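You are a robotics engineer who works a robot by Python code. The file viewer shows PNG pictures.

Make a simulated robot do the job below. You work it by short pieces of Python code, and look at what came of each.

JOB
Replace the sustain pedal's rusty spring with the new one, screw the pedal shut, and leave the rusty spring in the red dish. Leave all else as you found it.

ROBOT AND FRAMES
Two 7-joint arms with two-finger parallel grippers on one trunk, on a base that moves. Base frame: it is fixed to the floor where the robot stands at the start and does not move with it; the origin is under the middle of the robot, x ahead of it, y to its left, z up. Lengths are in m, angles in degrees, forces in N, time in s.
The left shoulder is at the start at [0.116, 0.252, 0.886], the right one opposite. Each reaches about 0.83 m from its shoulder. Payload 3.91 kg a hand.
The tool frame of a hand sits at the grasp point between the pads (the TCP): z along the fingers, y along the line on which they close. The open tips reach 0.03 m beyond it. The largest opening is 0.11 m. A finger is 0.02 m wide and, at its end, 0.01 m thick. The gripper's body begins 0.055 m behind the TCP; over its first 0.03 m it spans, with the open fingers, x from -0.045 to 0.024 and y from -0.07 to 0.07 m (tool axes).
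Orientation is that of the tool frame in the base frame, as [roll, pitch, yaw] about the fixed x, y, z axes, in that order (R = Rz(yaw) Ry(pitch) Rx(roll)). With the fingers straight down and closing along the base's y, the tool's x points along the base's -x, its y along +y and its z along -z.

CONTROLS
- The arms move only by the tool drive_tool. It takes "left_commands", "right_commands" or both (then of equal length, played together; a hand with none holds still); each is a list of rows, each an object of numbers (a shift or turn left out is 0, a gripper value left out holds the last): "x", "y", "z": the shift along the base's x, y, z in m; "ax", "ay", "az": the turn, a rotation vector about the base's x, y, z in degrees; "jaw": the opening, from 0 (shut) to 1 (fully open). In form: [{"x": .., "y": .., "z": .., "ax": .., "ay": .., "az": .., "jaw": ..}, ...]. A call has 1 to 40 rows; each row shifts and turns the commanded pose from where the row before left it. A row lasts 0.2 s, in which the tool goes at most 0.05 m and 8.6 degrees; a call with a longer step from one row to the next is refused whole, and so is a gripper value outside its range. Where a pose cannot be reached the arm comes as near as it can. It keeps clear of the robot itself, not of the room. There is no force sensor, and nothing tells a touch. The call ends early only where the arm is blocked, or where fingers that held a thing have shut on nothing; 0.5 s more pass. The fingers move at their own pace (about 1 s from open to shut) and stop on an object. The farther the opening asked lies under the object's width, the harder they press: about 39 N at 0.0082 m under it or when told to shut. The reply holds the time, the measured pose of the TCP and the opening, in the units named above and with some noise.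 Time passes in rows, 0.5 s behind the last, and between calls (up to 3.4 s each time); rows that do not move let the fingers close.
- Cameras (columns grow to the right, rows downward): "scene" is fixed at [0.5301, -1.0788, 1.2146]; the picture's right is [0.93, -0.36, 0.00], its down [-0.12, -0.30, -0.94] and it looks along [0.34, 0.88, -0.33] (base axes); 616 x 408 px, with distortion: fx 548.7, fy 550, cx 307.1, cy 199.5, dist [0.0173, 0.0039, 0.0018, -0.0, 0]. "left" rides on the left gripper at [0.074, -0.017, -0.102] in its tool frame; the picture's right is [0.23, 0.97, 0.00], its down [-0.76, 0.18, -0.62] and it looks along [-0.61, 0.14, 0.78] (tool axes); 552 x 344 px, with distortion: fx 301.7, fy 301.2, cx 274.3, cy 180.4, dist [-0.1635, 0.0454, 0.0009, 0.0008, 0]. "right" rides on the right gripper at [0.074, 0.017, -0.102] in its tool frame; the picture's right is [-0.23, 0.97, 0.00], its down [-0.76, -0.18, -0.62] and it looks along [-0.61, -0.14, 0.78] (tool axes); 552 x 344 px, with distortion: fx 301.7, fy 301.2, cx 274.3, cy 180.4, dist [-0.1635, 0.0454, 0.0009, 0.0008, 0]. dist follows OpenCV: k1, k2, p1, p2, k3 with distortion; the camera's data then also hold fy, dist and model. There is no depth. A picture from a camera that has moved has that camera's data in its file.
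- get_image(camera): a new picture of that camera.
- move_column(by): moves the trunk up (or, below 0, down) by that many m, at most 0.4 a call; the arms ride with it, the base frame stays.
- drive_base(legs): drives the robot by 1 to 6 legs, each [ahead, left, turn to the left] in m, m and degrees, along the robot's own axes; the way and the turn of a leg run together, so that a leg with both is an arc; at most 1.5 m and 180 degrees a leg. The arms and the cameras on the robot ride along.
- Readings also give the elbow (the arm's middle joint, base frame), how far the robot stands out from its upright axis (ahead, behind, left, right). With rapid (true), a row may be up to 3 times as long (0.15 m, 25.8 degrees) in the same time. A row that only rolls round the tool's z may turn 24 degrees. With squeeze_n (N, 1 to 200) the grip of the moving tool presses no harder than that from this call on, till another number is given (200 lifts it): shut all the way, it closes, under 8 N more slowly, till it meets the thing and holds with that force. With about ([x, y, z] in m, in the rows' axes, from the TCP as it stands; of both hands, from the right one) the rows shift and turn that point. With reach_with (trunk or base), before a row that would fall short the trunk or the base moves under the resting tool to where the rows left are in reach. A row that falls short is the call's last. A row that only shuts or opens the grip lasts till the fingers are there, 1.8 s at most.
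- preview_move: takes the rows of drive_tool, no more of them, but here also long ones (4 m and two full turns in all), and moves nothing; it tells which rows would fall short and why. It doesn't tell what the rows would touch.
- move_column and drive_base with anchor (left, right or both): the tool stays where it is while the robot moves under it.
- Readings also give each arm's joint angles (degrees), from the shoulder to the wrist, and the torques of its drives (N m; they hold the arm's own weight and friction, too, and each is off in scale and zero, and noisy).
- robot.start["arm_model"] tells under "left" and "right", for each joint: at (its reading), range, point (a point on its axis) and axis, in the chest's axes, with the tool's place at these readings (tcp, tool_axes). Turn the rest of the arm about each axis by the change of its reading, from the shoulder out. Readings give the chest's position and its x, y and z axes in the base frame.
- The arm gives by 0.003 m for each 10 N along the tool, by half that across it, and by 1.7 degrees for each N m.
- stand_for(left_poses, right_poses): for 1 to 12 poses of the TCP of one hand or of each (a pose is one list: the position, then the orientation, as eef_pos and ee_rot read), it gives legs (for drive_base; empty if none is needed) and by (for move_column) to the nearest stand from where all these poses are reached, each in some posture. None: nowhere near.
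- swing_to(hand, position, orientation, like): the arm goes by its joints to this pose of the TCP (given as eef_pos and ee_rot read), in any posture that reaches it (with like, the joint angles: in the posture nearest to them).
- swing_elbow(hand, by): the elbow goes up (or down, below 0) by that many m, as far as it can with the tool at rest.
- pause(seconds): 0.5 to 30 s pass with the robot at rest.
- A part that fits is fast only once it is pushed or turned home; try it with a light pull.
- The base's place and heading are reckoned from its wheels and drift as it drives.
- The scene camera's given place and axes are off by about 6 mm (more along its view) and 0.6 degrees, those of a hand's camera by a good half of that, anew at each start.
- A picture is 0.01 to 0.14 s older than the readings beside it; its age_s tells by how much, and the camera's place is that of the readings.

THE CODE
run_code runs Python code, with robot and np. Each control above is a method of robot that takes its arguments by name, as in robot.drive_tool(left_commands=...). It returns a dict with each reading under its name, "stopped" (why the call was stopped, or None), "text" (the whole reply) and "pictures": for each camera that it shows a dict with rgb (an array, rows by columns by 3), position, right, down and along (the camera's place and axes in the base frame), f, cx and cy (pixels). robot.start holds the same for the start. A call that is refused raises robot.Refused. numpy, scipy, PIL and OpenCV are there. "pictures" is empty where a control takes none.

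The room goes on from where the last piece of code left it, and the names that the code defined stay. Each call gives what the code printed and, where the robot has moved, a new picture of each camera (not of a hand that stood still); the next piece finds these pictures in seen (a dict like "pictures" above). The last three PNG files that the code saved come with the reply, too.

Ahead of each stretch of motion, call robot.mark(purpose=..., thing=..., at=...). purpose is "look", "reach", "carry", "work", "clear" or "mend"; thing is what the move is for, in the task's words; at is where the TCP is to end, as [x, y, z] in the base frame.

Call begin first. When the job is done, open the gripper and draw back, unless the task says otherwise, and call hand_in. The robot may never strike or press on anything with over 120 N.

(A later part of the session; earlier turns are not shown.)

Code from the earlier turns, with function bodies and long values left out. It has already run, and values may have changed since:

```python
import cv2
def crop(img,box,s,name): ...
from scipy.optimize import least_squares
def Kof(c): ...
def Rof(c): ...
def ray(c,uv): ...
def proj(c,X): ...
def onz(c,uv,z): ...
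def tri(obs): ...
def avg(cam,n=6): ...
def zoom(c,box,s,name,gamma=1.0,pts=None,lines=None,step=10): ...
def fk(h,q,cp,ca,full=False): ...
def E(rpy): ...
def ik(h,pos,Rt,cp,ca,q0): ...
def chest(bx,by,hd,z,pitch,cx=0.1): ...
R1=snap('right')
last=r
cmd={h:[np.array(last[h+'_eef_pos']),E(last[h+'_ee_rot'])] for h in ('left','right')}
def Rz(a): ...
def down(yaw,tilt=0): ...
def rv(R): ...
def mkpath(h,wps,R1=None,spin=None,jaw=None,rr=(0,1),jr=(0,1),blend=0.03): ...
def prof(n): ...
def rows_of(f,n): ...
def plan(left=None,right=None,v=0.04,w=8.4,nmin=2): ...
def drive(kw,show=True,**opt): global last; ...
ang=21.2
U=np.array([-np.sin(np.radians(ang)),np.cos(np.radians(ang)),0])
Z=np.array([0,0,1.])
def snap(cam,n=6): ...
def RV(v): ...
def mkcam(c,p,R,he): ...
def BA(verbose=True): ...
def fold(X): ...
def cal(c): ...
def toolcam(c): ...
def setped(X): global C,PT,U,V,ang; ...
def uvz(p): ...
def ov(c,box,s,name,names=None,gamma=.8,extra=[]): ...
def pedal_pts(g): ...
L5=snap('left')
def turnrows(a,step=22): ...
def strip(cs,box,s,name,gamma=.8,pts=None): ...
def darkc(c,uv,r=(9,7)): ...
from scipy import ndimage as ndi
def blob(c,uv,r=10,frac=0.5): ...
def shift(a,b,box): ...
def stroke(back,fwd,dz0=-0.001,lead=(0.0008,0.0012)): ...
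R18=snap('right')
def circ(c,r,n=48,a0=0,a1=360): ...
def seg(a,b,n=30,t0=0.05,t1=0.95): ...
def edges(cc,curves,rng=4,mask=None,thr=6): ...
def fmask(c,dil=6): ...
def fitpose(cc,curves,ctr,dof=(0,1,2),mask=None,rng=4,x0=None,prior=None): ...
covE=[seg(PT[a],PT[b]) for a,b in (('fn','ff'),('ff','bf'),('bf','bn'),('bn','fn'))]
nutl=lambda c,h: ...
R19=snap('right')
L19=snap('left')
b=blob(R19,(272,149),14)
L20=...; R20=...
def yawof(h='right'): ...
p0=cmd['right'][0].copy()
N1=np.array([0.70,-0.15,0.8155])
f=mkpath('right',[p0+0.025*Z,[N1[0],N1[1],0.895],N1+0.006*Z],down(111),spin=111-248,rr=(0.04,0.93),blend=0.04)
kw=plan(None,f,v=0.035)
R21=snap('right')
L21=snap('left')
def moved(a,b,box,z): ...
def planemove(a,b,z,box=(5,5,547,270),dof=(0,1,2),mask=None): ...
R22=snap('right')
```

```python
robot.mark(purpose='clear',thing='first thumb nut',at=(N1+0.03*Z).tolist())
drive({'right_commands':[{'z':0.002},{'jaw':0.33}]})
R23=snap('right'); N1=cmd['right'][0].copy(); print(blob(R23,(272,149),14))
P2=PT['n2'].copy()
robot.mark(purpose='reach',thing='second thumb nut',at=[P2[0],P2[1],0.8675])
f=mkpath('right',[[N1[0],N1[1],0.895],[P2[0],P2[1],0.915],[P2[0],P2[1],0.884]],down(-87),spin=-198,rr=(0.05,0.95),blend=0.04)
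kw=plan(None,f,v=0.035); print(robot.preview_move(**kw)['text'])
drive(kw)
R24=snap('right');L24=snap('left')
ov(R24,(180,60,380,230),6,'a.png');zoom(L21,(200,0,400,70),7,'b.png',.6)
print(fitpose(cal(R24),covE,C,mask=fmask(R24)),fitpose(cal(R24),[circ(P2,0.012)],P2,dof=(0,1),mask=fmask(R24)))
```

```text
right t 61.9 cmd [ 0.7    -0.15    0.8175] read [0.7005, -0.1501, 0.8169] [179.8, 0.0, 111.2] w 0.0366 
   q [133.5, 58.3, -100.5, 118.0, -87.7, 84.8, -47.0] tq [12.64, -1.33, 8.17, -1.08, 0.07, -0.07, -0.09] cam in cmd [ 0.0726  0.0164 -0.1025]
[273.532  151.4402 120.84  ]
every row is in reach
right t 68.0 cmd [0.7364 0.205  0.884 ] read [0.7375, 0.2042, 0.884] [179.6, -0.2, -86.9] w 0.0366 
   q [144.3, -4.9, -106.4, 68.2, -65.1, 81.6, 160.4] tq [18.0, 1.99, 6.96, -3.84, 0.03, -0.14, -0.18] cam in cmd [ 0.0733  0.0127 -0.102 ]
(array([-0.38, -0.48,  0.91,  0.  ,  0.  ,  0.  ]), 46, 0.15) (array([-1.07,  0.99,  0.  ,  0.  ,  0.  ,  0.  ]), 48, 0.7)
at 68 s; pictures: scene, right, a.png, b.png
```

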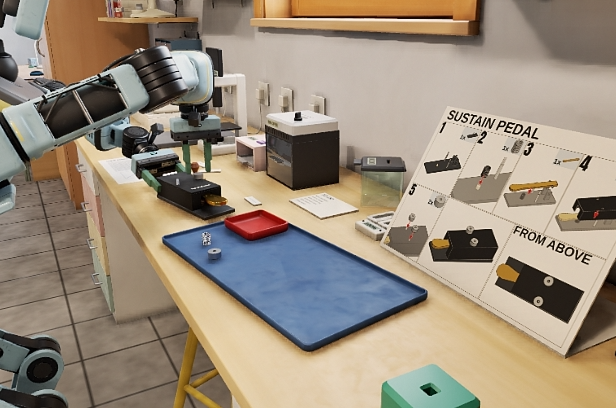

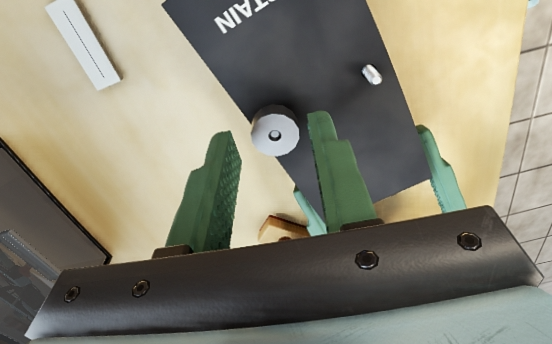

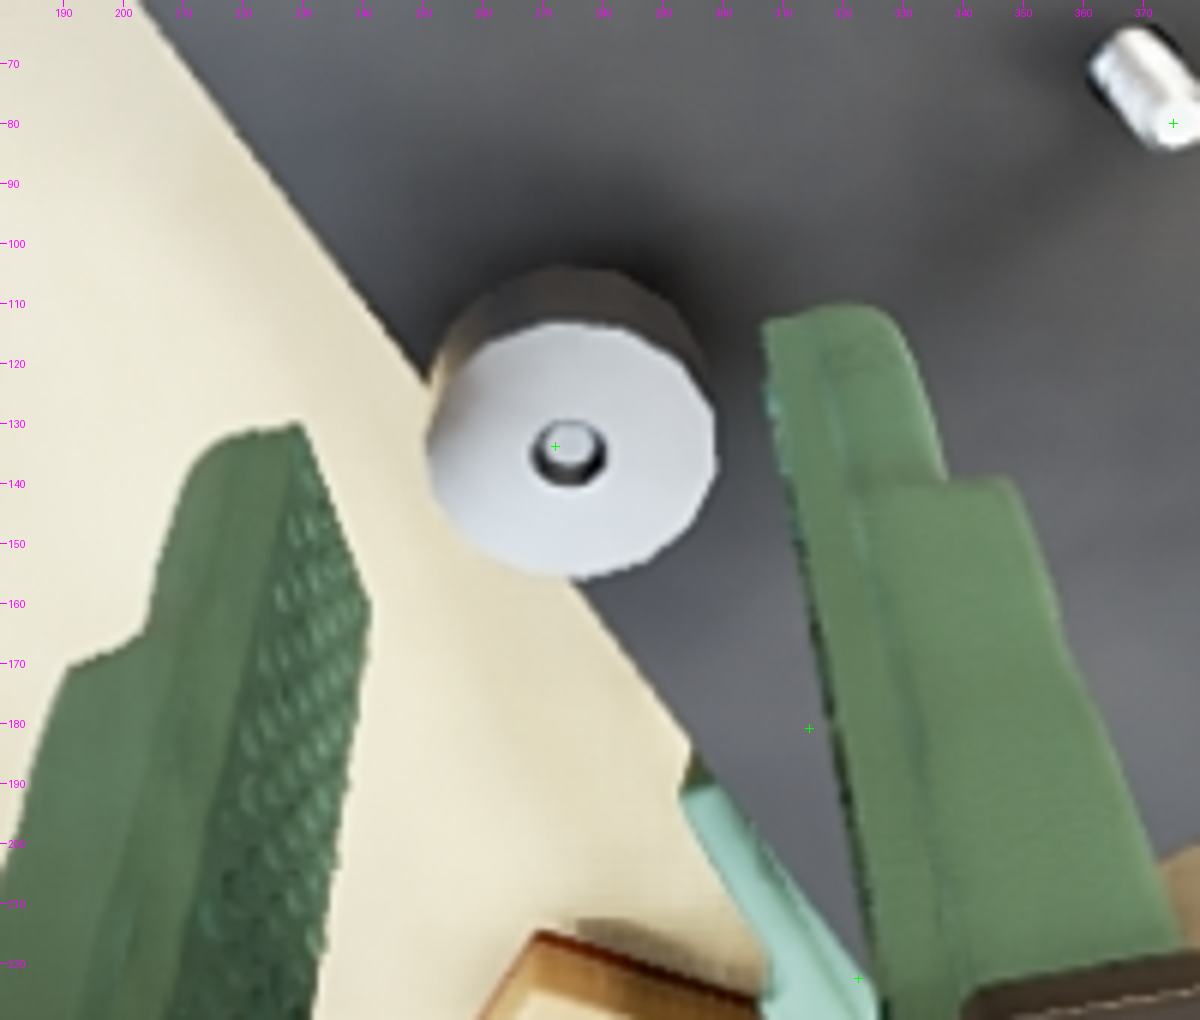

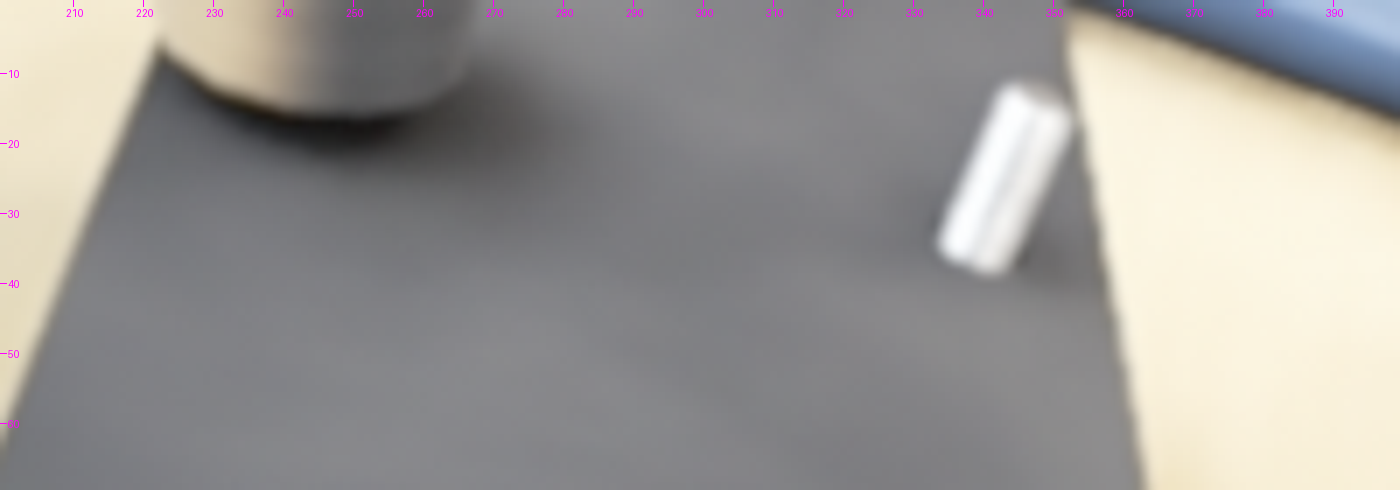

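```python
def nutfit(c,zt,guess=(0,0),r=0.012):
    """nut top in the tool frame at depth zt: centre (mm), radius, phase of the 16-gon's corners (deg, world sense, relative to tool x)"""
    tc=toolcam(c); ctr=np.array([guess[0]/1000,guess[1]/1000,zt]); m=fmask(c,3)
    for it in range(3):
        P,q,n=edges(tc,[circ(ctr,r,240)],4 if it==0 else 2.2,m,thr=8)
        W=np.array([onz(tc,uv,zt) for uv in q])[:,:2]*1000
        def f(x):
            d=W-x[:2]; a=-np.arctan2(d[:,1],d[:,0]); b=(a-np.radians(x[3]))%(np.pi/8)-np.pi/16
            return np.hypot(*d.T)*np.cos(b)-x[2]*np.cos(np.pi/16)
        s=min((least_squares(f,[ctr[0]*1000,ctr[1]*1000,12,p],loss='cauchy',f_scale=.08) for p in (0,6,12,18)),key=lambda s:s.cost)
        ctr[:2]=s.x[:2]/1000; r=s.x[2]*0.99/1000
    return np.r_[s.x[:3],(s.x[3]+11.25)%22.5-11.25].round(2)
for n,zt in (('R4',.0361),('R5',.0183),('R6',.0183),('R7',.0183),('R8',.0183),('R10',.0187),('R11',.0187),('R12',.0188),('R13',.0188),('R14',.0185),('R15',.0185),('R17',.0176),('R18',.018),('R20',.018),('R21',.018),('R23',.0175),('R24',.0341)):
    c=globals()[n]; print(n,nutfit(c,zt),c['w'],round(np.degrees(np.arctan2(c['cmd'][1][1,0],c['cmd'][1][0,0])),1))
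```

```text
R4 [-0.61 -0.57 12.66 -0.15] 0.0393 -85.0
R5 [-0.49  0.52 12.58  9.91] 0.0393 -85.0
R6 [-0.03 -0.02 12.57 -8.66] 0.0232 -85.0
R7 [-0.71 -0.04 12.59 -5.62] 0.0222 50.0
R8 [-0.75 -0.05 12.61 -6.26] 0.0222 -110.0
R10 [-0.41  0.07 12.54 -1.6 ] 0.0236 -87.5
R11 [-0.39  0.07 12.54 -2.64] 0.0236 -110.0
R12 [ 0.26  0.09 12.48  0.29] 0.0225 -87.5
R13 [ 0.28  0.12 12.56  0.33] 0.0225 -110.0
R14 [-0.64  0.06 12.52  8.93] 0.0225 -65.0
R15 [-0.68  0.1  12.57  7.57] 0.0225 -110.0
R17 [ 0.23  0.21 12.47 -3.11] 0.0224 160.0
R18 [ 1.26  0.24 12.51 -2.78] 0.0231 -136.0
R20 [ 0.97  0.3  12.5   0.95] 0.0222 -112.0
R21 [ 1.05  0.23 12.41  0.97] 0.0222 111.0
R23 [-0.16  0.76 12.44  2.67] 0.0366 111.0
R24 [-1.21  1.01 12.53 -3.78] 0.0366 -87.0
at 68 s; pictures: none, as the robot has not moved
```

```python
def nutfit(c,zt,guess=(0,0),r=0.0124,N=None):
    tc=toolcam(c); ctr=np.array([guess[0]/1000,guess[1]/1000,zt]); m=fmask(c,3)
    for it in range(3):
        P,q,n=edges(tc,[circ(ctr,r,240)],4 if it==0 else 2.2,m,thr=8)
        W=np.array([onz(tc,uv,zt) for uv in q])[:,:2]*1000
        s=least_squares(lambda x:np.hypot(*(W-x[:2]).T)-x[2],[ctr[0]*1000,ctr[1]*1000,12.4],loss='soft_l1',f_scale=.15)
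        ctr[:2]=s.x[:2]/1000; r=s.x[2]/1000
    d=W-s.x[:2]; a=-np.arctan2(d[:,1],d[:,0]); e=np.clip(s.fun,-.3,.3); e-=e.mean()
    F={k:(e*np.exp(1j*k*a)).mean()*2 for k in range(10,30)}; k=N or max(F,key=lambda k:abs(F[k]))
    return np.r_[s.x,k,abs(F[k]),np.degrees(np.angle(F[k]))/k].round(2)
for n,zt in (('R3',.08),('R4',.0361),('R5',.0183),('R6',.0183),('R7',.0183),('R8',.0183),('R10',.0187),('R11',.0187),('R12',.0188),('R13',.0188),('R14',.0185),('R15',.0185),('R17',.0176),('R18',.018),('R20',.018),('R21',.018),('R23',.0175),('R24',.0341)):
    c=globals()[n]; print(n,nutfit(c,zt,guess=(2,9) if n=='R3' else (0,0)),c['w'],round(np.degrees(np.arctan2(c['cmd'][1][1,0],c['cmd'][1][0,0])),1))
```

```text
R3 [ 2.53  9.62 12.47 14.    0.08  1.11] 0.045 -69.1
R4 [-0.61 -0.56 12.52 14.    0.1  -9.99] 0.0393 -85.0
R5 [-0.48  0.52 12.44 14.    0.11 -9.44] 0.0393 -85.0
R6 [-0.02  0.03 12.42 14.    0.08 -9.45] 0.0232 -85.0
R7 [-0.72 -0.02 12.44 14.    0.09 -5.23] 0.0222 50.0
R8 [-0.78 -0.03 12.45 14.    0.13 -5.83] 0.0222 -110.0
R10 [-0.42  0.07 12.38 14.    0.12 -1.53] 0.0236 -87.5
R11 [-0.41  0.1  12.39 14.    0.14 -1.92] 0.0236 -110.0
R12 [ 0.29  0.1  12.34 14.    0.12  1.94] 0.0225 -87.5
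R13 [ 0.28  0.12 12.39 14.    0.1   2.35] 0.0225 -110.0
R14 [-0.66  0.06 12.35 14.    0.12  8.2 ] 0.0225 -65.0
R15 [-0.68  0.08 12.4  14.    0.13  9.4 ] 0.0225 -110.0
R17 [ 0.22  0.17 12.31 14.    0.11 -3.73] 0.0224 160.0
R18 [ 1.27  0.25 12.36 14.    0.12 -2.22] 0.0231 -136.0
R20 [ 0.99  0.29 12.32 14.    0.14  3.43] 0.0222 -112.0
R21 [ 1.06  0.21 12.25 14.    0.1   2.32] 0.0222 111.0
R23 [-0.16  0.78 12.29 14.    0.1   2.6 ] 0.0366 111.0
R24 [-1.21  1.01 12.36 14.    0.11 -6.99] 0.0366 -87.0
at 68 s; pictures: none, as the robot has not moved
```

```python
P2=PT['n2']+[-0.0009,0.0005,0]
drive(plan(None,mkpath('right',[[P2[0],P2[1],0.8678]]),v=0.008))
R25=snap('right'); o=nutfit(R25,0.0179); print(o,fitpose(cal(R25),covE,C,mask=fmask(R25)))
def fwd(a,dz):
    n=int(np.ceil((abs(a)-14)/23.5)); s=np.sign(a)
    return [{'z':dz/2,'az':float(7*s)}]+[{'az':float((a-14*s)/n)}]*n+[{'z':dz/2,'az':float(7*s)}]
def back(a): return [{'jaw':0.29}]+turnrows(a,23)+[{'x':0.0},{'jaw':0.0}]
if np.hypot(o[0],o[1])<1.0:
    robot.mark(purpose='work',thing='second thumb nut (unscrew)',at=[P2[0],P2[1],0.871])
    for k in range(3):
        drive({'right_commands':([{'jaw':0.0}] if k==0 else back(-337.5))+fwd(337.5,0.00094)})
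        c=snap('right'); print(nutfit(c,0.0179),fitpose(cal(c),covE,C,mask=fmask(c)))
        if last['stopped']: break
    R26=c;L26=snap('left'); strip([L24,L26],(200,0,300,60),7,'b.png',.6)
```

```text
right t 69.1 cmd [0.7355 0.2055 0.8678] read [0.7372, 0.2064, 0.8665] [179.6, -0.2, -86.8] w 0.0366 
   q [144.1, -5.3, -109.0, 69.2, -64.3, 78.7, 160.5] tq [17.69, 2.09, 6.63, -4.33, 0.08, 0.09, -0.17] cam in cmd [ 0.0741  0.0142 -0.101 ]
[-0.87 -0.56 12.43 14.    0.11 -7.46] (array([ 0.2 , -0.65,  1.38,  0.  ,  0.  ,  0.  ]), 44, 0.1)
at 69 s; pictures: scene, right
```

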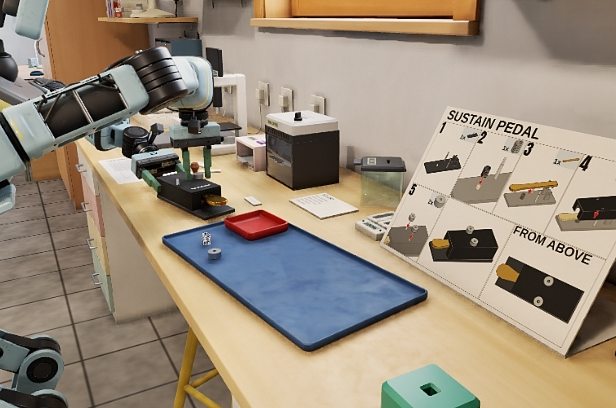

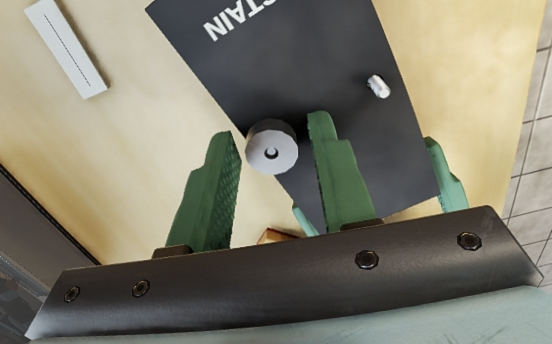

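```python
robot.mark(purpose='work',thing='second thumb nut (unscrew)',at=[P2[0],P2[1],0.871])
for k in range(3):
    drive({'right_commands':([{'x':0.0004,'z':0.0003,'jaw':0.27},{'jaw':0.0}] if k==0 else back(-337.5))+fwd(337.5,0.00094)})
    c=snap('right'); print(nutfit(c,0.0179),fitpose(cal(c),covE,C,mask=fmask(c)))
    if last['stopped']: break
R26=c;L26=snap('left'); strip([L24,L26],(200,0,300,60),7,'b.png',.6)
```

```text
right t 74.1 cmd [0.7359 0.2055 0.869 ] read [0.7363, 0.2048, 0.8683] [179.7, 0.0, -109.9] w 0.0227 
   q [131.0, -2.8, -89.3, 69.5, -84.4, 92.3, -172.6] tq [18.27, 3.18, 6.47, -2.12, -0.24, 0.84, -0.19] cam in cmd [ 0.0735  0.0138 -0.1008]
[-1.06  0.01 12.42 14.    0.1  -6.35] (array([-0.75,  1.01,  0.51,  0.  ,  0.  ,  0.  ]), 62, 0.49)
right t 82.3 cmd [0.7359 0.2055 0.87  ] read [0.7367, 0.2059, 0.8685] [180.0, 0.0, -109.6] w 0.024 
   q [127.3, -3.3, -83.3, 69.4, -90.4, 96.9, -172.5] tq [17.72, 0.29, 6.98, -1.15, 0.13, 0.55, -0.23] cam in cmd [ 0.0725  0.0149 -0.1027]
[ 0.01  0.11 12.39 12.    0.09 -1.13] (array([-0.84,  0.44,  0.42,  0.  ,  0.  ,  0.  ]), 63, 0.31)
right t 90.5 cmd [0.7359 0.2055 0.8709] read [0.7371, 0.2058, 0.871] [179.9, -0.1, -109.6] w 0.0224 
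   q [126.9, -3.4, -82.9, 69.2, -90.8, 97.3, -172.7] tq [17.89, -0.26, 8.07, -1.12, 0.02, -0.01, -0.19] cam in cmd [ 0.0731  0.0149 -0.1022]
[-0.44  0.12 12.38 14.    0.13  0.56] (array([-0.88,  0.32,  0.3 ,  0.  ,  0.  ,  0.  ]), 63, 0.28)
at 90 s; pictures: scene, right, b.png
```

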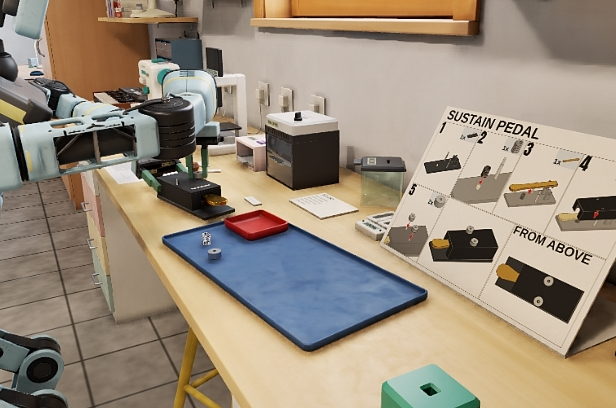

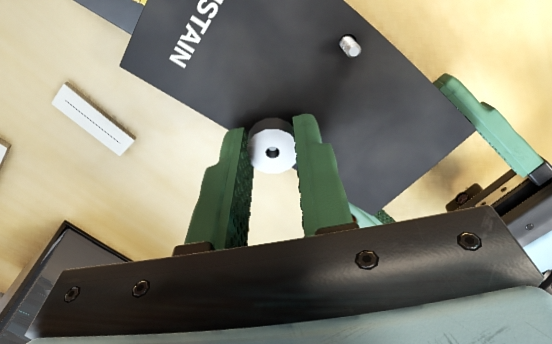

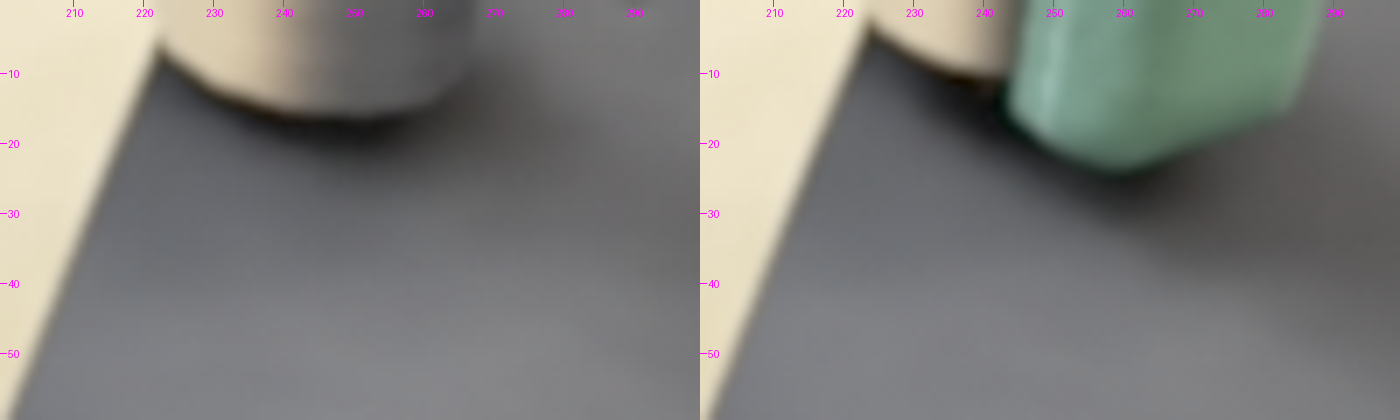

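```python
drive({'right_commands':back(-180)+fwd(90,0.0003)})
R27=snap('right'); o=nutfit(R27,0.0179,N=14); print(o,fitpose(cal(R27),covE,C,mask=fmask(R27)))
drive({'right_commands':[{'az':6.,'z':0.0006}]*5})
R28=snap('right');L28=snap('left'); o2=nutfit(R28,0.0179,N=14); print(o2,fitpose(cal(R28),covE,C,mask=fmask(R28)))
strip([L26,L28],(200,0,300,60),7,'b.png',.6);strip([R27,R28],(220,95,330,195),6,'a.png')
```

```text
right t 95.1 cmd [0.7359 0.2055 0.8712] read [0.7366, 0.2049, 0.8727] [179.7, 0.1, 160.3] w 0.0224 
   q [126.3, -3.2, -81.9, 69.7, -91.8, 97.6, -82.3] tq [17.77, -0.5, 6.74, -0.64, 0.07, 0.08, -0.19] cam in cmd [ 0.0713  0.0182 -0.1008]
[ 0.01  0.13 12.34 14.    0.1   2.06] (array([-0.35, -0.68, -0.02,  0.  ,  0.  ,  0.  ]), 50, 0.2)
right t 96.5 cmd [0.7359 0.2055 0.8742] read [0.7383, 0.2056, 0.8745] [179.6, -0.2, -169.6] w 0.0224 
   q [126.6, -3.2, -81.9, 69.4, -91.3, 97.7, -112.8] tq [18.66, -0.83, 7.52, -0.48, 0.13, 0.0, -0.14] cam in cmd [ 0.0713  0.014  -0.1018]
[-0.03  0.15 12.44 14.    0.11  2.08] (array([-1.23,  0.42,  0.94,  0.  ,  0.  ,  0.  ]), 67, 0.11)
at 97 s; pictures: scene, right, b.png, a.png
```

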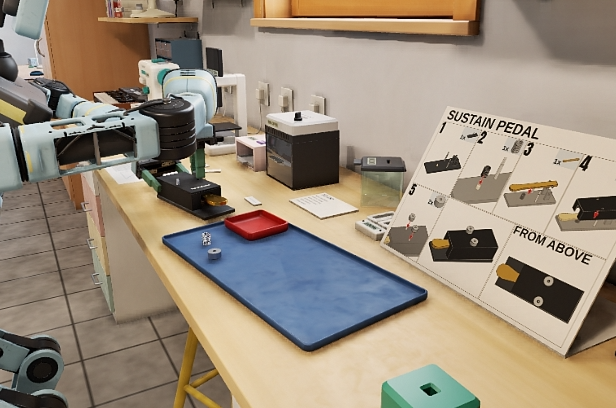

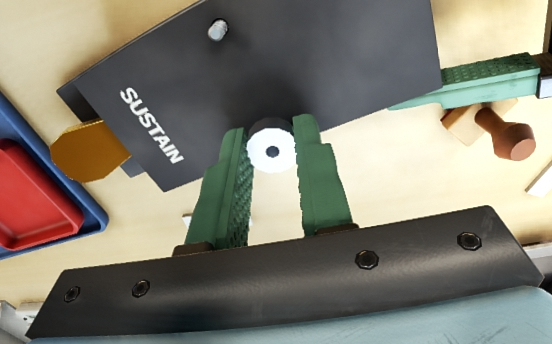

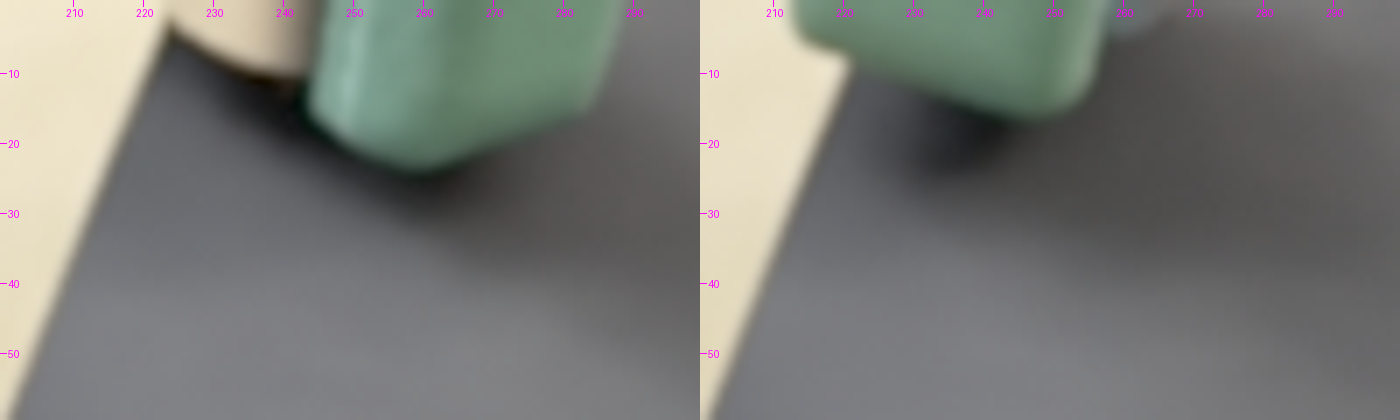

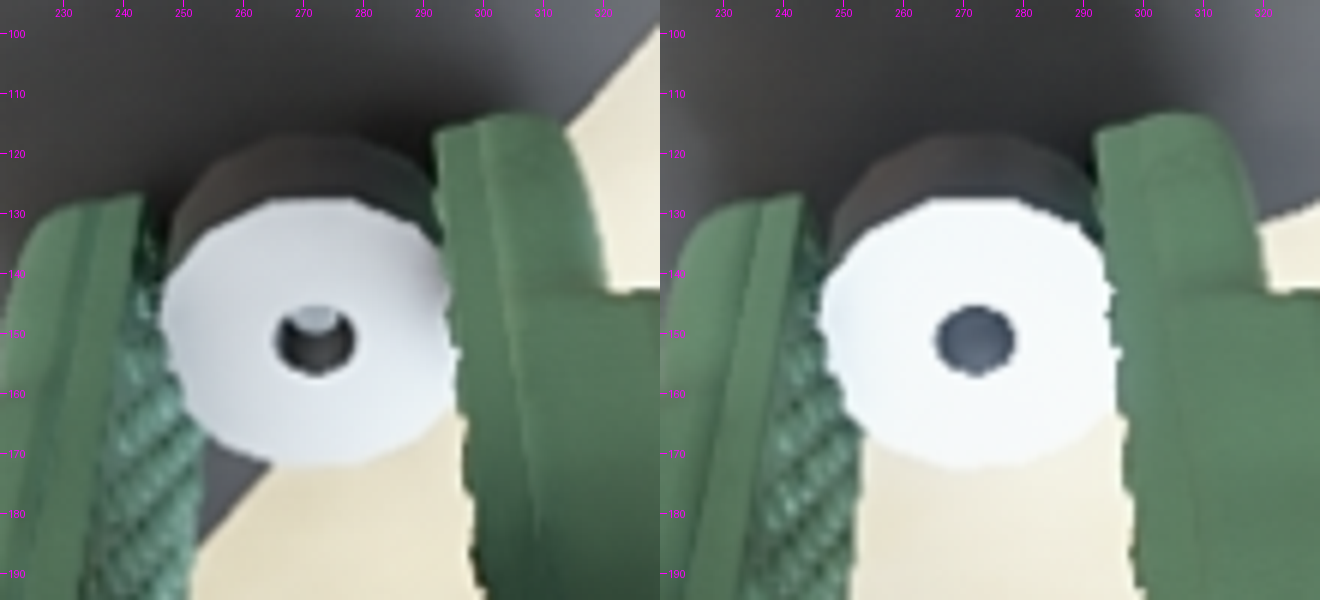

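```python
drive({'right_commands':[{'az':6.,'z':0.0011}]*9})
R29=snap('right');L29=snap('left'); o3=nutfit(R29,0.0179,N=14); print(o3,fitpose(cal(R29),covE,C,mask=fmask(R29)))
nut2_off=dict(pos=cmd['right'][0].copy(),R=cmd['right'][1].copy(),o=o3)
strip([L28,L29],(200,0,300,60),7,'b.png',.6)
if not last['stopped'] and abs(o3[0]-o2[0])<0.5 and abs(last['right_eef_pos'][2]-cmd['right'][0][2])<0.002:
    p0=cmd['right'][0].copy(); N2=np.array([0.755,-0.155,0.8172])
    robot.mark(purpose='carry',thing='second thumb nut',at=N2.tolist())
    f=mkpath('right',[p0+0.028*Z,[N2[0],N2[1],0.895],N2+0.004*Z],down(111),spin=111-244,rr=(0.04,0.93),blend=0.04)
    kw=plan(None,f,v=0.035); kw['right_commands']+=[{'z':-0.0025},{'z':-0.0015}]; print(robot.preview_move(**kw)['text'])
    print('dish corners',[onz(cal(R1),uv,0.803) for uv in ((196,163),(230,208),(292,186),(265,133))])
    drive(kw); R30=snap('right'); print(nutfit(R30,0.0179,N=14))
```

```text
right t 98.7 cmd [0.7359 0.2055 0.8841] read [0.7375, 0.2063, 0.8833] [179.9, -0.1, -115.7] w 0.0224 
   q [127.8, -3.6, -81.7, 68.7, -90.4, 98.7, -166.7] tq [17.71, 0.26, 8.01, -0.39, -0.03, -0.07, -0.12] cam in cmd [ 0.0734  0.0155 -0.1007]
[-0.03  0.13 12.39 14.    0.13  2.1 ] (array([-1.86,  0.79,  0.87,  0.  ,  0.  ,  0.  ]), 63, 0.29)
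every row is in reach
dish corners [array([ 0.7838, -0.1013,  0.803 ]), array([ 0.8737, -0.0747,  0.803 ]), array([0.8434, 0.0245, 0.803 ]), array([0.7517, 0.0002, 0.803 ])]
right t 103.4 cmd [ 0.755  -0.155   0.8172] read [0.7563, -0.1536, 0.8172] [180.0, 0.1, 110.9] w 0.0224 
   q [123.0, 53.6, -87.7, 104.9, -91.0, 90.9, -54.5] tq [13.34, -0.71, 8.04, -0.45, 0.04, -0.08, -0.15] cam in cmd [ 0.0735  0.0202 -0.1016]
[-0.03  0.14 12.3  14.    0.1   1.64]
at 103 s; pictures: scene, right, b.png
```

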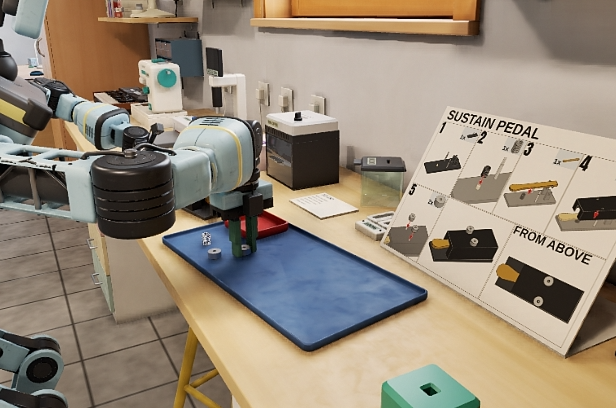

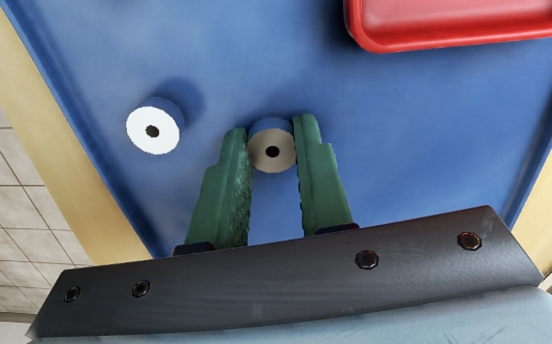

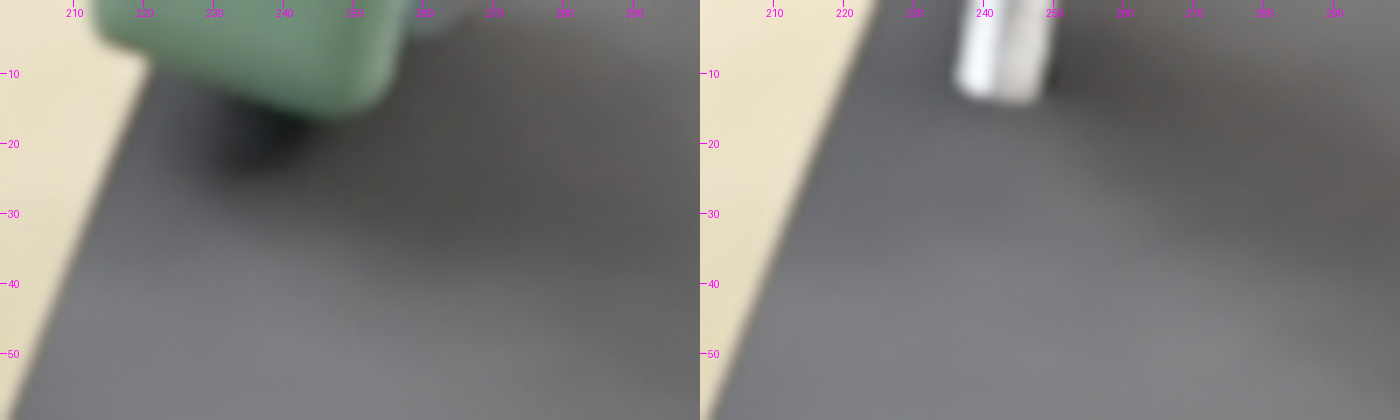

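```python
robot.mark(purpose='clear',thing='second thumb nut',at=(N2+0.03*Z).tolist())
drive({'right_commands':[{'jaw':0.33}]})
R31=snap('right'); print(nutfit(R31,0.0179,N=14))
W=C-0.06*U; W[2]=0.965
robot.mark(purpose='reach',thing='pedal lever',at=W.tolist())
f=mkpath('right',[[N2[0],N2[1],0.90],W],down(ang-90),spin=-180,rr=(0.06,1),blend=0.04)
kw=plan(None,f,v=0.035); print(robot.preview_move(**kw)['text']); drive(kw)
R32=snap('right');L32=snap('left'); cover_home=(cmd['left'][0].copy(),cmd['left'][1].copy())
print(last['left_joint torques'],last['left_eef_pos'])
robot.mark(purpose='carry',thing='pedal cover (lift off)',at=(cmd['left'][0]+0.17*U+0.08*Z).tolist())
drive({'left_commands':[{'z':0.001}]*4},squeeze_n=45)
R33=snap('right');L33=snap('left')
for c in (R32,R33): print(fitpose(cal(c),covE,C,mask=fmask(c),dof=range(6),rng=5))
for c in (L5,L32,L33): print(fitpose(cal(c),covE[1:],C,mask=fmask(c),dof=range(6),x0=[0,0,(c['cmd'][0][2]-cover_home[0][2])*1000,0,0,0]))
strip([L32,L33],(160,0,400,240),2.8,'b.png',.6)
```

```text
right t 104.0 cmd [ 0.755  -0.155   0.8172] read [0.7564, -0.1544, 0.8158] [180.0, 0.1, 110.9] w 0.0366 
   q [122.9, 53.6, -87.7, 104.9, -91.2, 90.8, -54.5] tq [14.6, -0.54, 8.46, -0.88, 0.12, -0.08, -0.14] cam in cmd [ 0.0722  0.0196 -0.1021]
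[-0.75 -0.05 12.44 14.    0.12  1.23]
every row is in reach
right t 109.5 cmd [0.732 0.139 0.965] read [0.734, 0.1406, 0.9639] [179.8, -0.4, -69.4] w 0.0366 
   q [143.6, 7.3, -90.4, 77.9, -72.5, 96.1, 145.6] tq [17.57, 0.85, 7.76, -2.8, 0.13, 0.02, -0.1] cam in cmd [ 0.074   0.0131 -0.1012]
[12.8, -1.28, 7.36, 0.53, 0.13, 0.06, 0.08] [0.6781, 0.2805, 0.8232]
left t 110.4 cmd [0.6778 0.2795 0.8265] read [0.6782, 0.2807, 0.8258] [-179.6, -70.1, -69.1] w 0.0794 
   q [-56.4, 112.6, 69.5, 119.5, 161.3, -18.5, 90.3] tq [13.11, -1.14, 8.01, 0.71, 0.24, -0.01, 0.03] cam in cmd [ 0.0765 -0.0172 -0.1024]
(array([-2.42,  0.5 ,  2.22, -0.03, -0.32,  0.44]), 80, 0.09)
(array([-2.06,  0.73,  5.66,  0.  ,  0.17,  0.35]), 81, 0.09)
(array([-0.19, -0.2 , -0.26,  0.17,  0.26, -0.18]), 63, 0.03)
(array([ 0.09, -0.1 , -0.24,  0.21,  0.25,  0.03]), 67, 0.01)
(array([ 0.07, -0.08,  3.76,  0.24,  0.23,  0.04]), 67, 0.01)
at 110 s; pictures: scene, right, left, b.png
```

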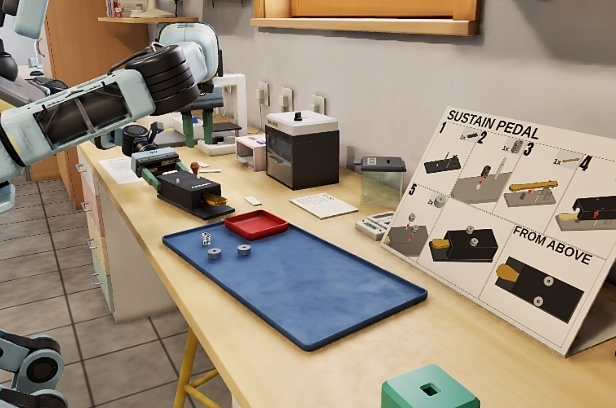

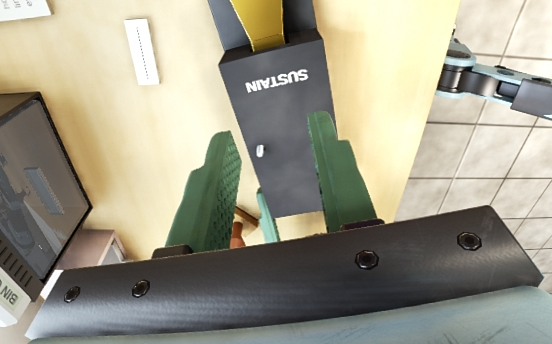

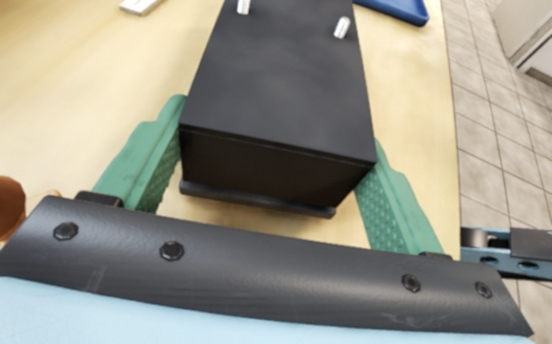

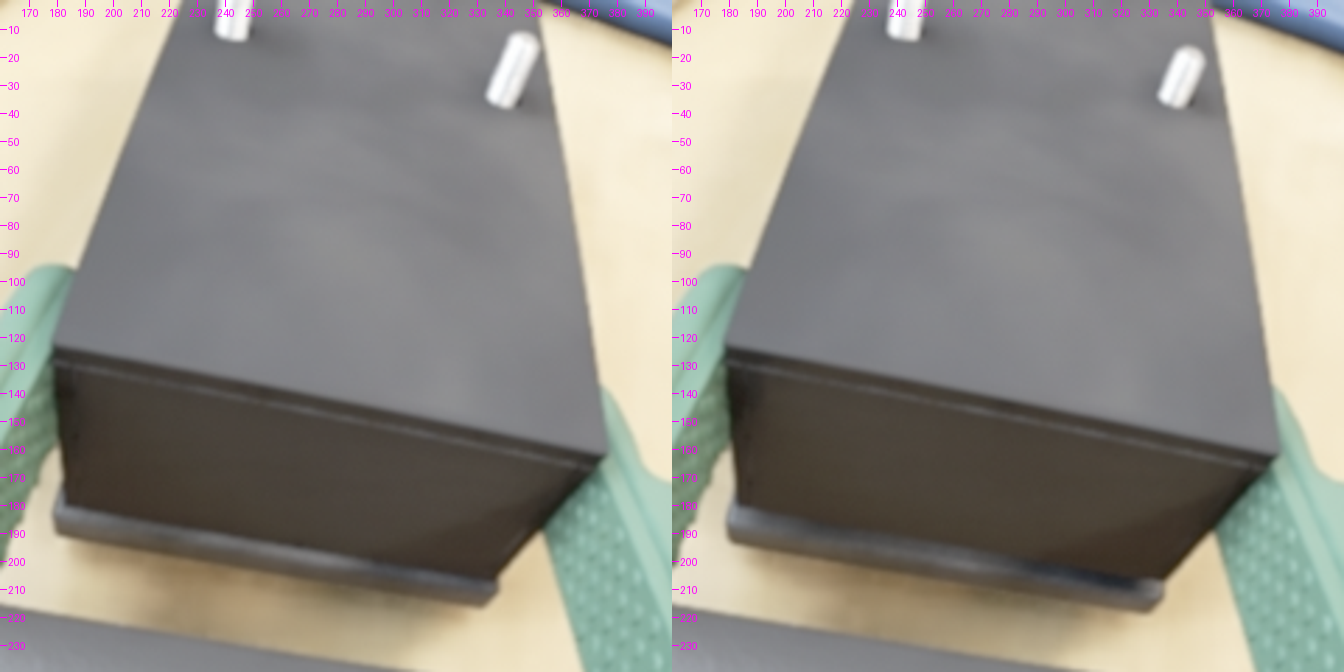

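```python
drive({'left_commands':[{'z':0.002},{'z':0.003},{'z':0.003},{'z':0.003},{'z':0.003}]})
R34=snap('right');L34=snap('left')
a=fitpose(cal(R34),covE,C,mask=fmask(R34),dof=range(6),rng=5,x0=[-2,.7,19.6,0,0,.35]);print(a)
b=shift(R32,R34,(200,0,330,25));print(b)
strip([R32,R34],(190,0,370,230),3.8,'a.png',.6);strip([L32,L34],(160,0,400,240),2.8,'b.png',.6)
if abs(a[0][2]-19.6)<1.5 and np.abs(a[0][3:5]).max()<1:
    p0=cmd['left'][0].copy(); park=cover_home[0]+0.175*U+0.085*Z
    kw=plan(mkpath('left',[cover_home[0]+0.085*Z,park],blend=0.018),None,v=0.018); print(robot.preview_move(**kw)['text'])
    drive(kw)
    R35=snap('right');L35=snap('left');S35=snap('scene')
    zoom(R35,(180,0,380,230),5.5,'c.png',.6)
```

```text
left t 111.8 cmd [0.6778 0.2795 0.8405] read [0.6768, 0.2812, 0.841] [-179.5, -70.1, -69.3] w 0.0794 
   q [-52.9, 112.3, 68.0, 120.4, 160.4, -18.7, 93.1] tq [12.94, -0.39, 7.99, 0.53, 0.18, 0.02, 0.05] cam in cmd [ 0.0768 -0.0184 -0.1024]
(array([-1.97,  0.48, 19.85,  0.11, -0.35,  0.26]), 74, 0.09)
[-0.17  0.31]
every row is in reach
left t 115.2 cmd [0.6147 0.4427 0.9075] read [0.6136, 0.4461, 0.908] [-179.6, -70.2, -69.2] w 0.0794 
   q [-34.4, 85.0, 64.5, 116.3, 154.2, -53.0, 100.2] tq [7.78, 4.9, 8.22, -0.18, 0.87, 0.2, -0.01] cam in cmd [ 0.0756 -0.0176 -0.1045]
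at 115 s; pictures: scene, left, a.png, b.png, c.png
```

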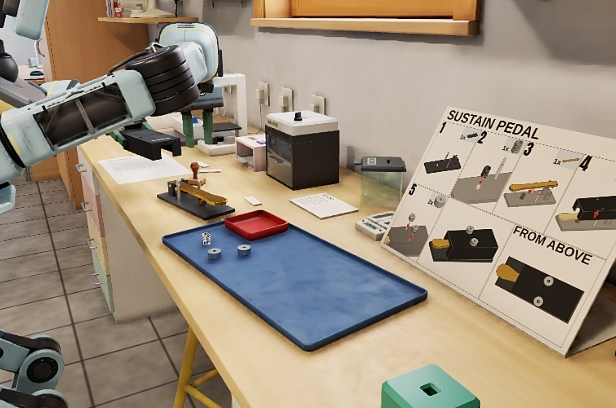

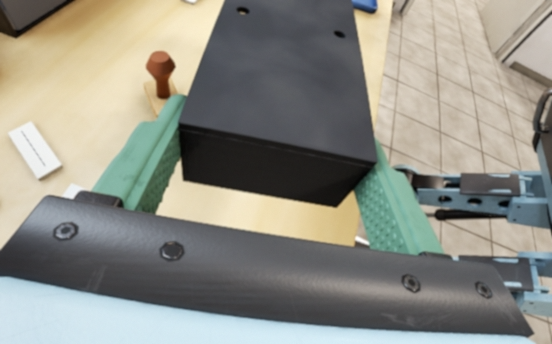

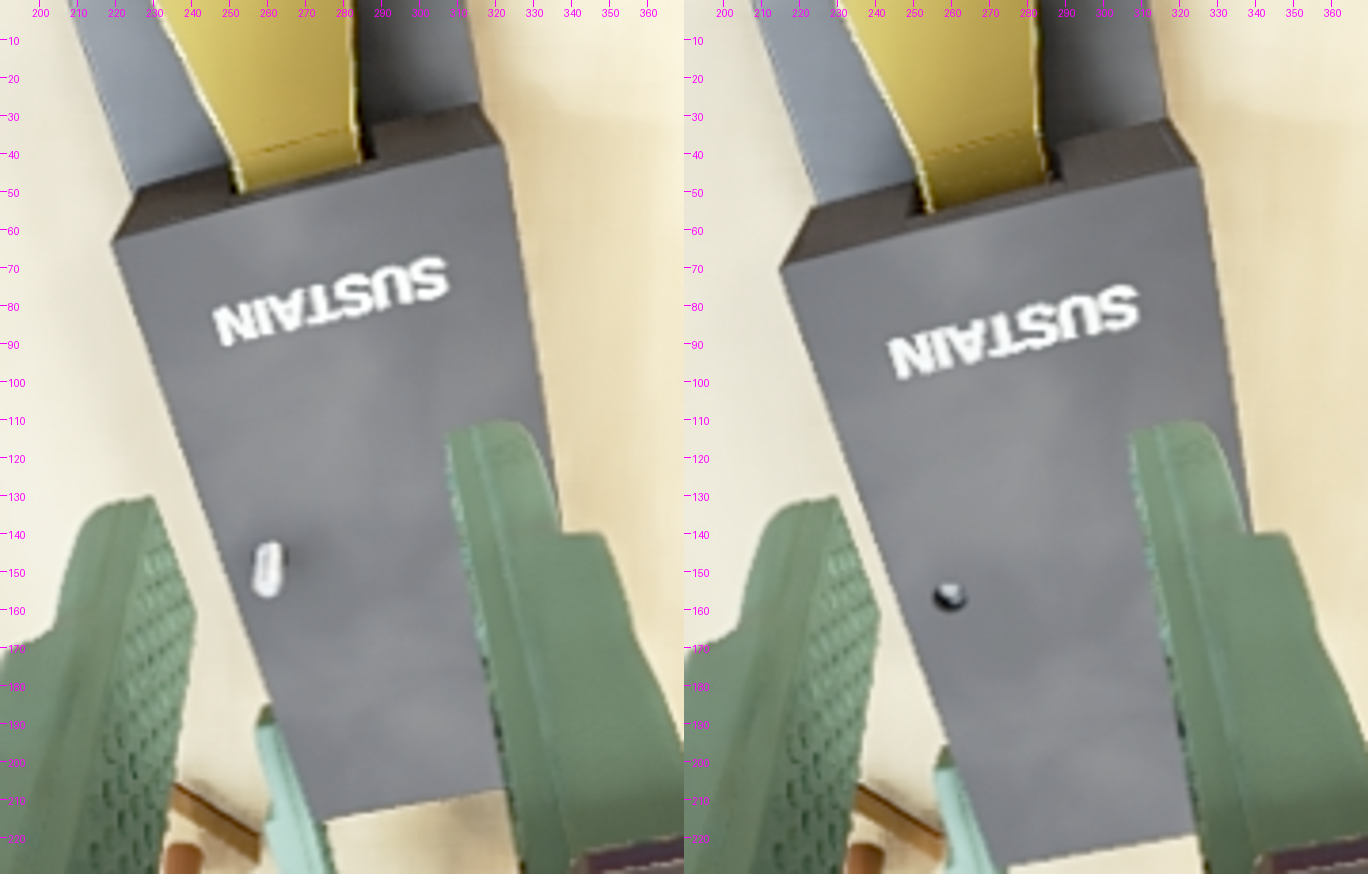

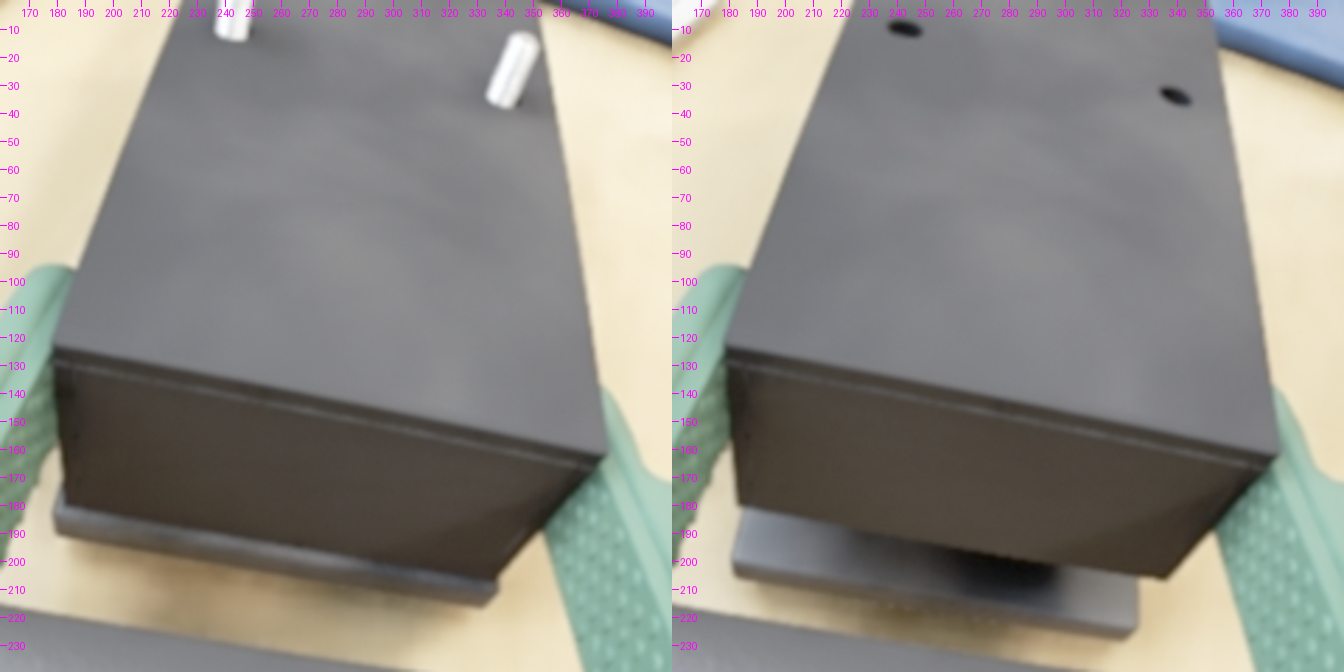

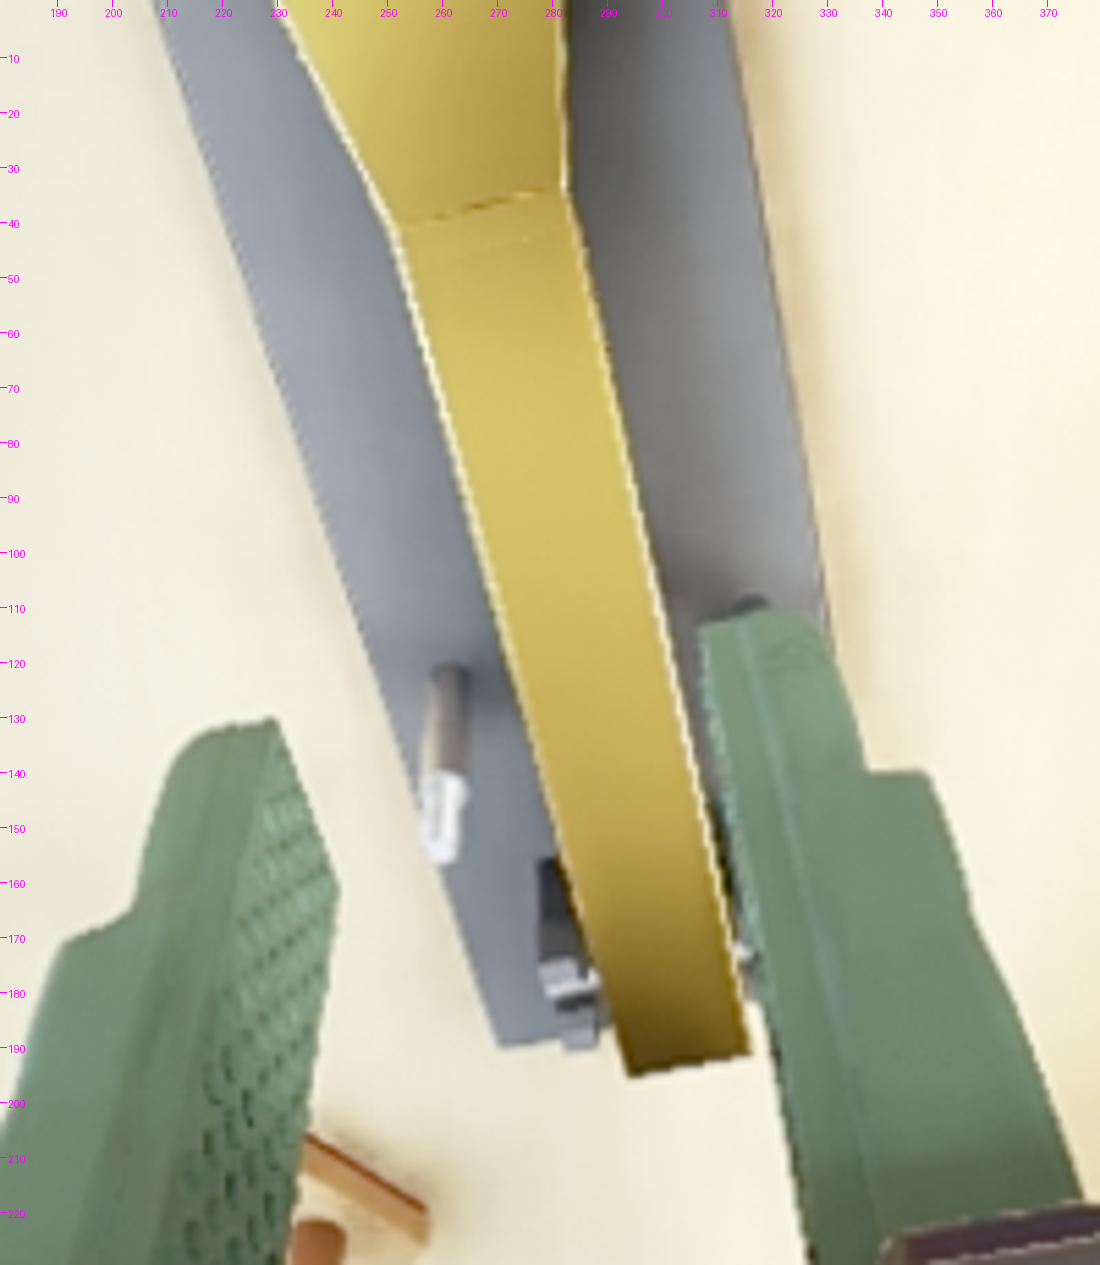

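```python
zoom(S35,(150,160,250,225),12,'a.png',.6)
def adj(c,x):
    """camera corrected by a fitted offset x of the pedal"""
    cc=cal(c); R=RV(x[3:]); cc['position']=R.T@(cc['position']-C-np.array(x[:3])/1000)+C
    for k in('right','down','along'): cc[k]=R.T@cc[k]
    return cc
def adjc(c,**k): return adj(c,fitpose(cal(c),covE,C,mask=fmask(c),dof=range(6),rng=5,prior=[4,4,4,1,1,1],**k)[0])
x32=fitpose(cal(R32),covE,C,mask=fmask(R32),dof=range(6),rng=5)[0]; A35=adj(R35,x32)
zoom(R20,(0,0,170,130),7,'b.png',.8);zoom(R18,(20,60,160,190),7,'c.png',.8)
for z in (0.818,0.822,0.826):
    print(z,[uvz(onz(A35,uv,z)) for uv in ((251,41),(282.5,33),(293.5,195.3),(316.3,191),(281.5,179.5),(287.5,178))])
```

```text
0.818 [array([-85.5,  13.2, -17.2]), array([-85.5, -11.9, -17.2]), array([ 79. ,  13.5, -17.2]), array([ 79. , -11.4, -17.2]), array([ 54.6,  21.2, -17.2]), array([ 54.2,  14.8, -17.2])]
0.822 [array([-86.3,  12.7, -13.2]), array([-86.3, -12. , -13.2]), array([ 75.5,  13. , -13.2]), array([ 75.4, -11.5, -13.2]), array([ 51.5,  20.6, -13.2]), array([ 51. ,  14.3, -13.2])]
0.826 [array([-87.1,  12.3,  -9.2]), array([-87.1, -12.1,  -9.2]), array([72. , 12.5, -9.2]), array([ 71.9, -11.6,  -9.2]), array([48.4, 20. , -9.2]), array([47.9, 13.8, -9.2])]
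at 115 s; pictures: a.png, b.png, c.png
```

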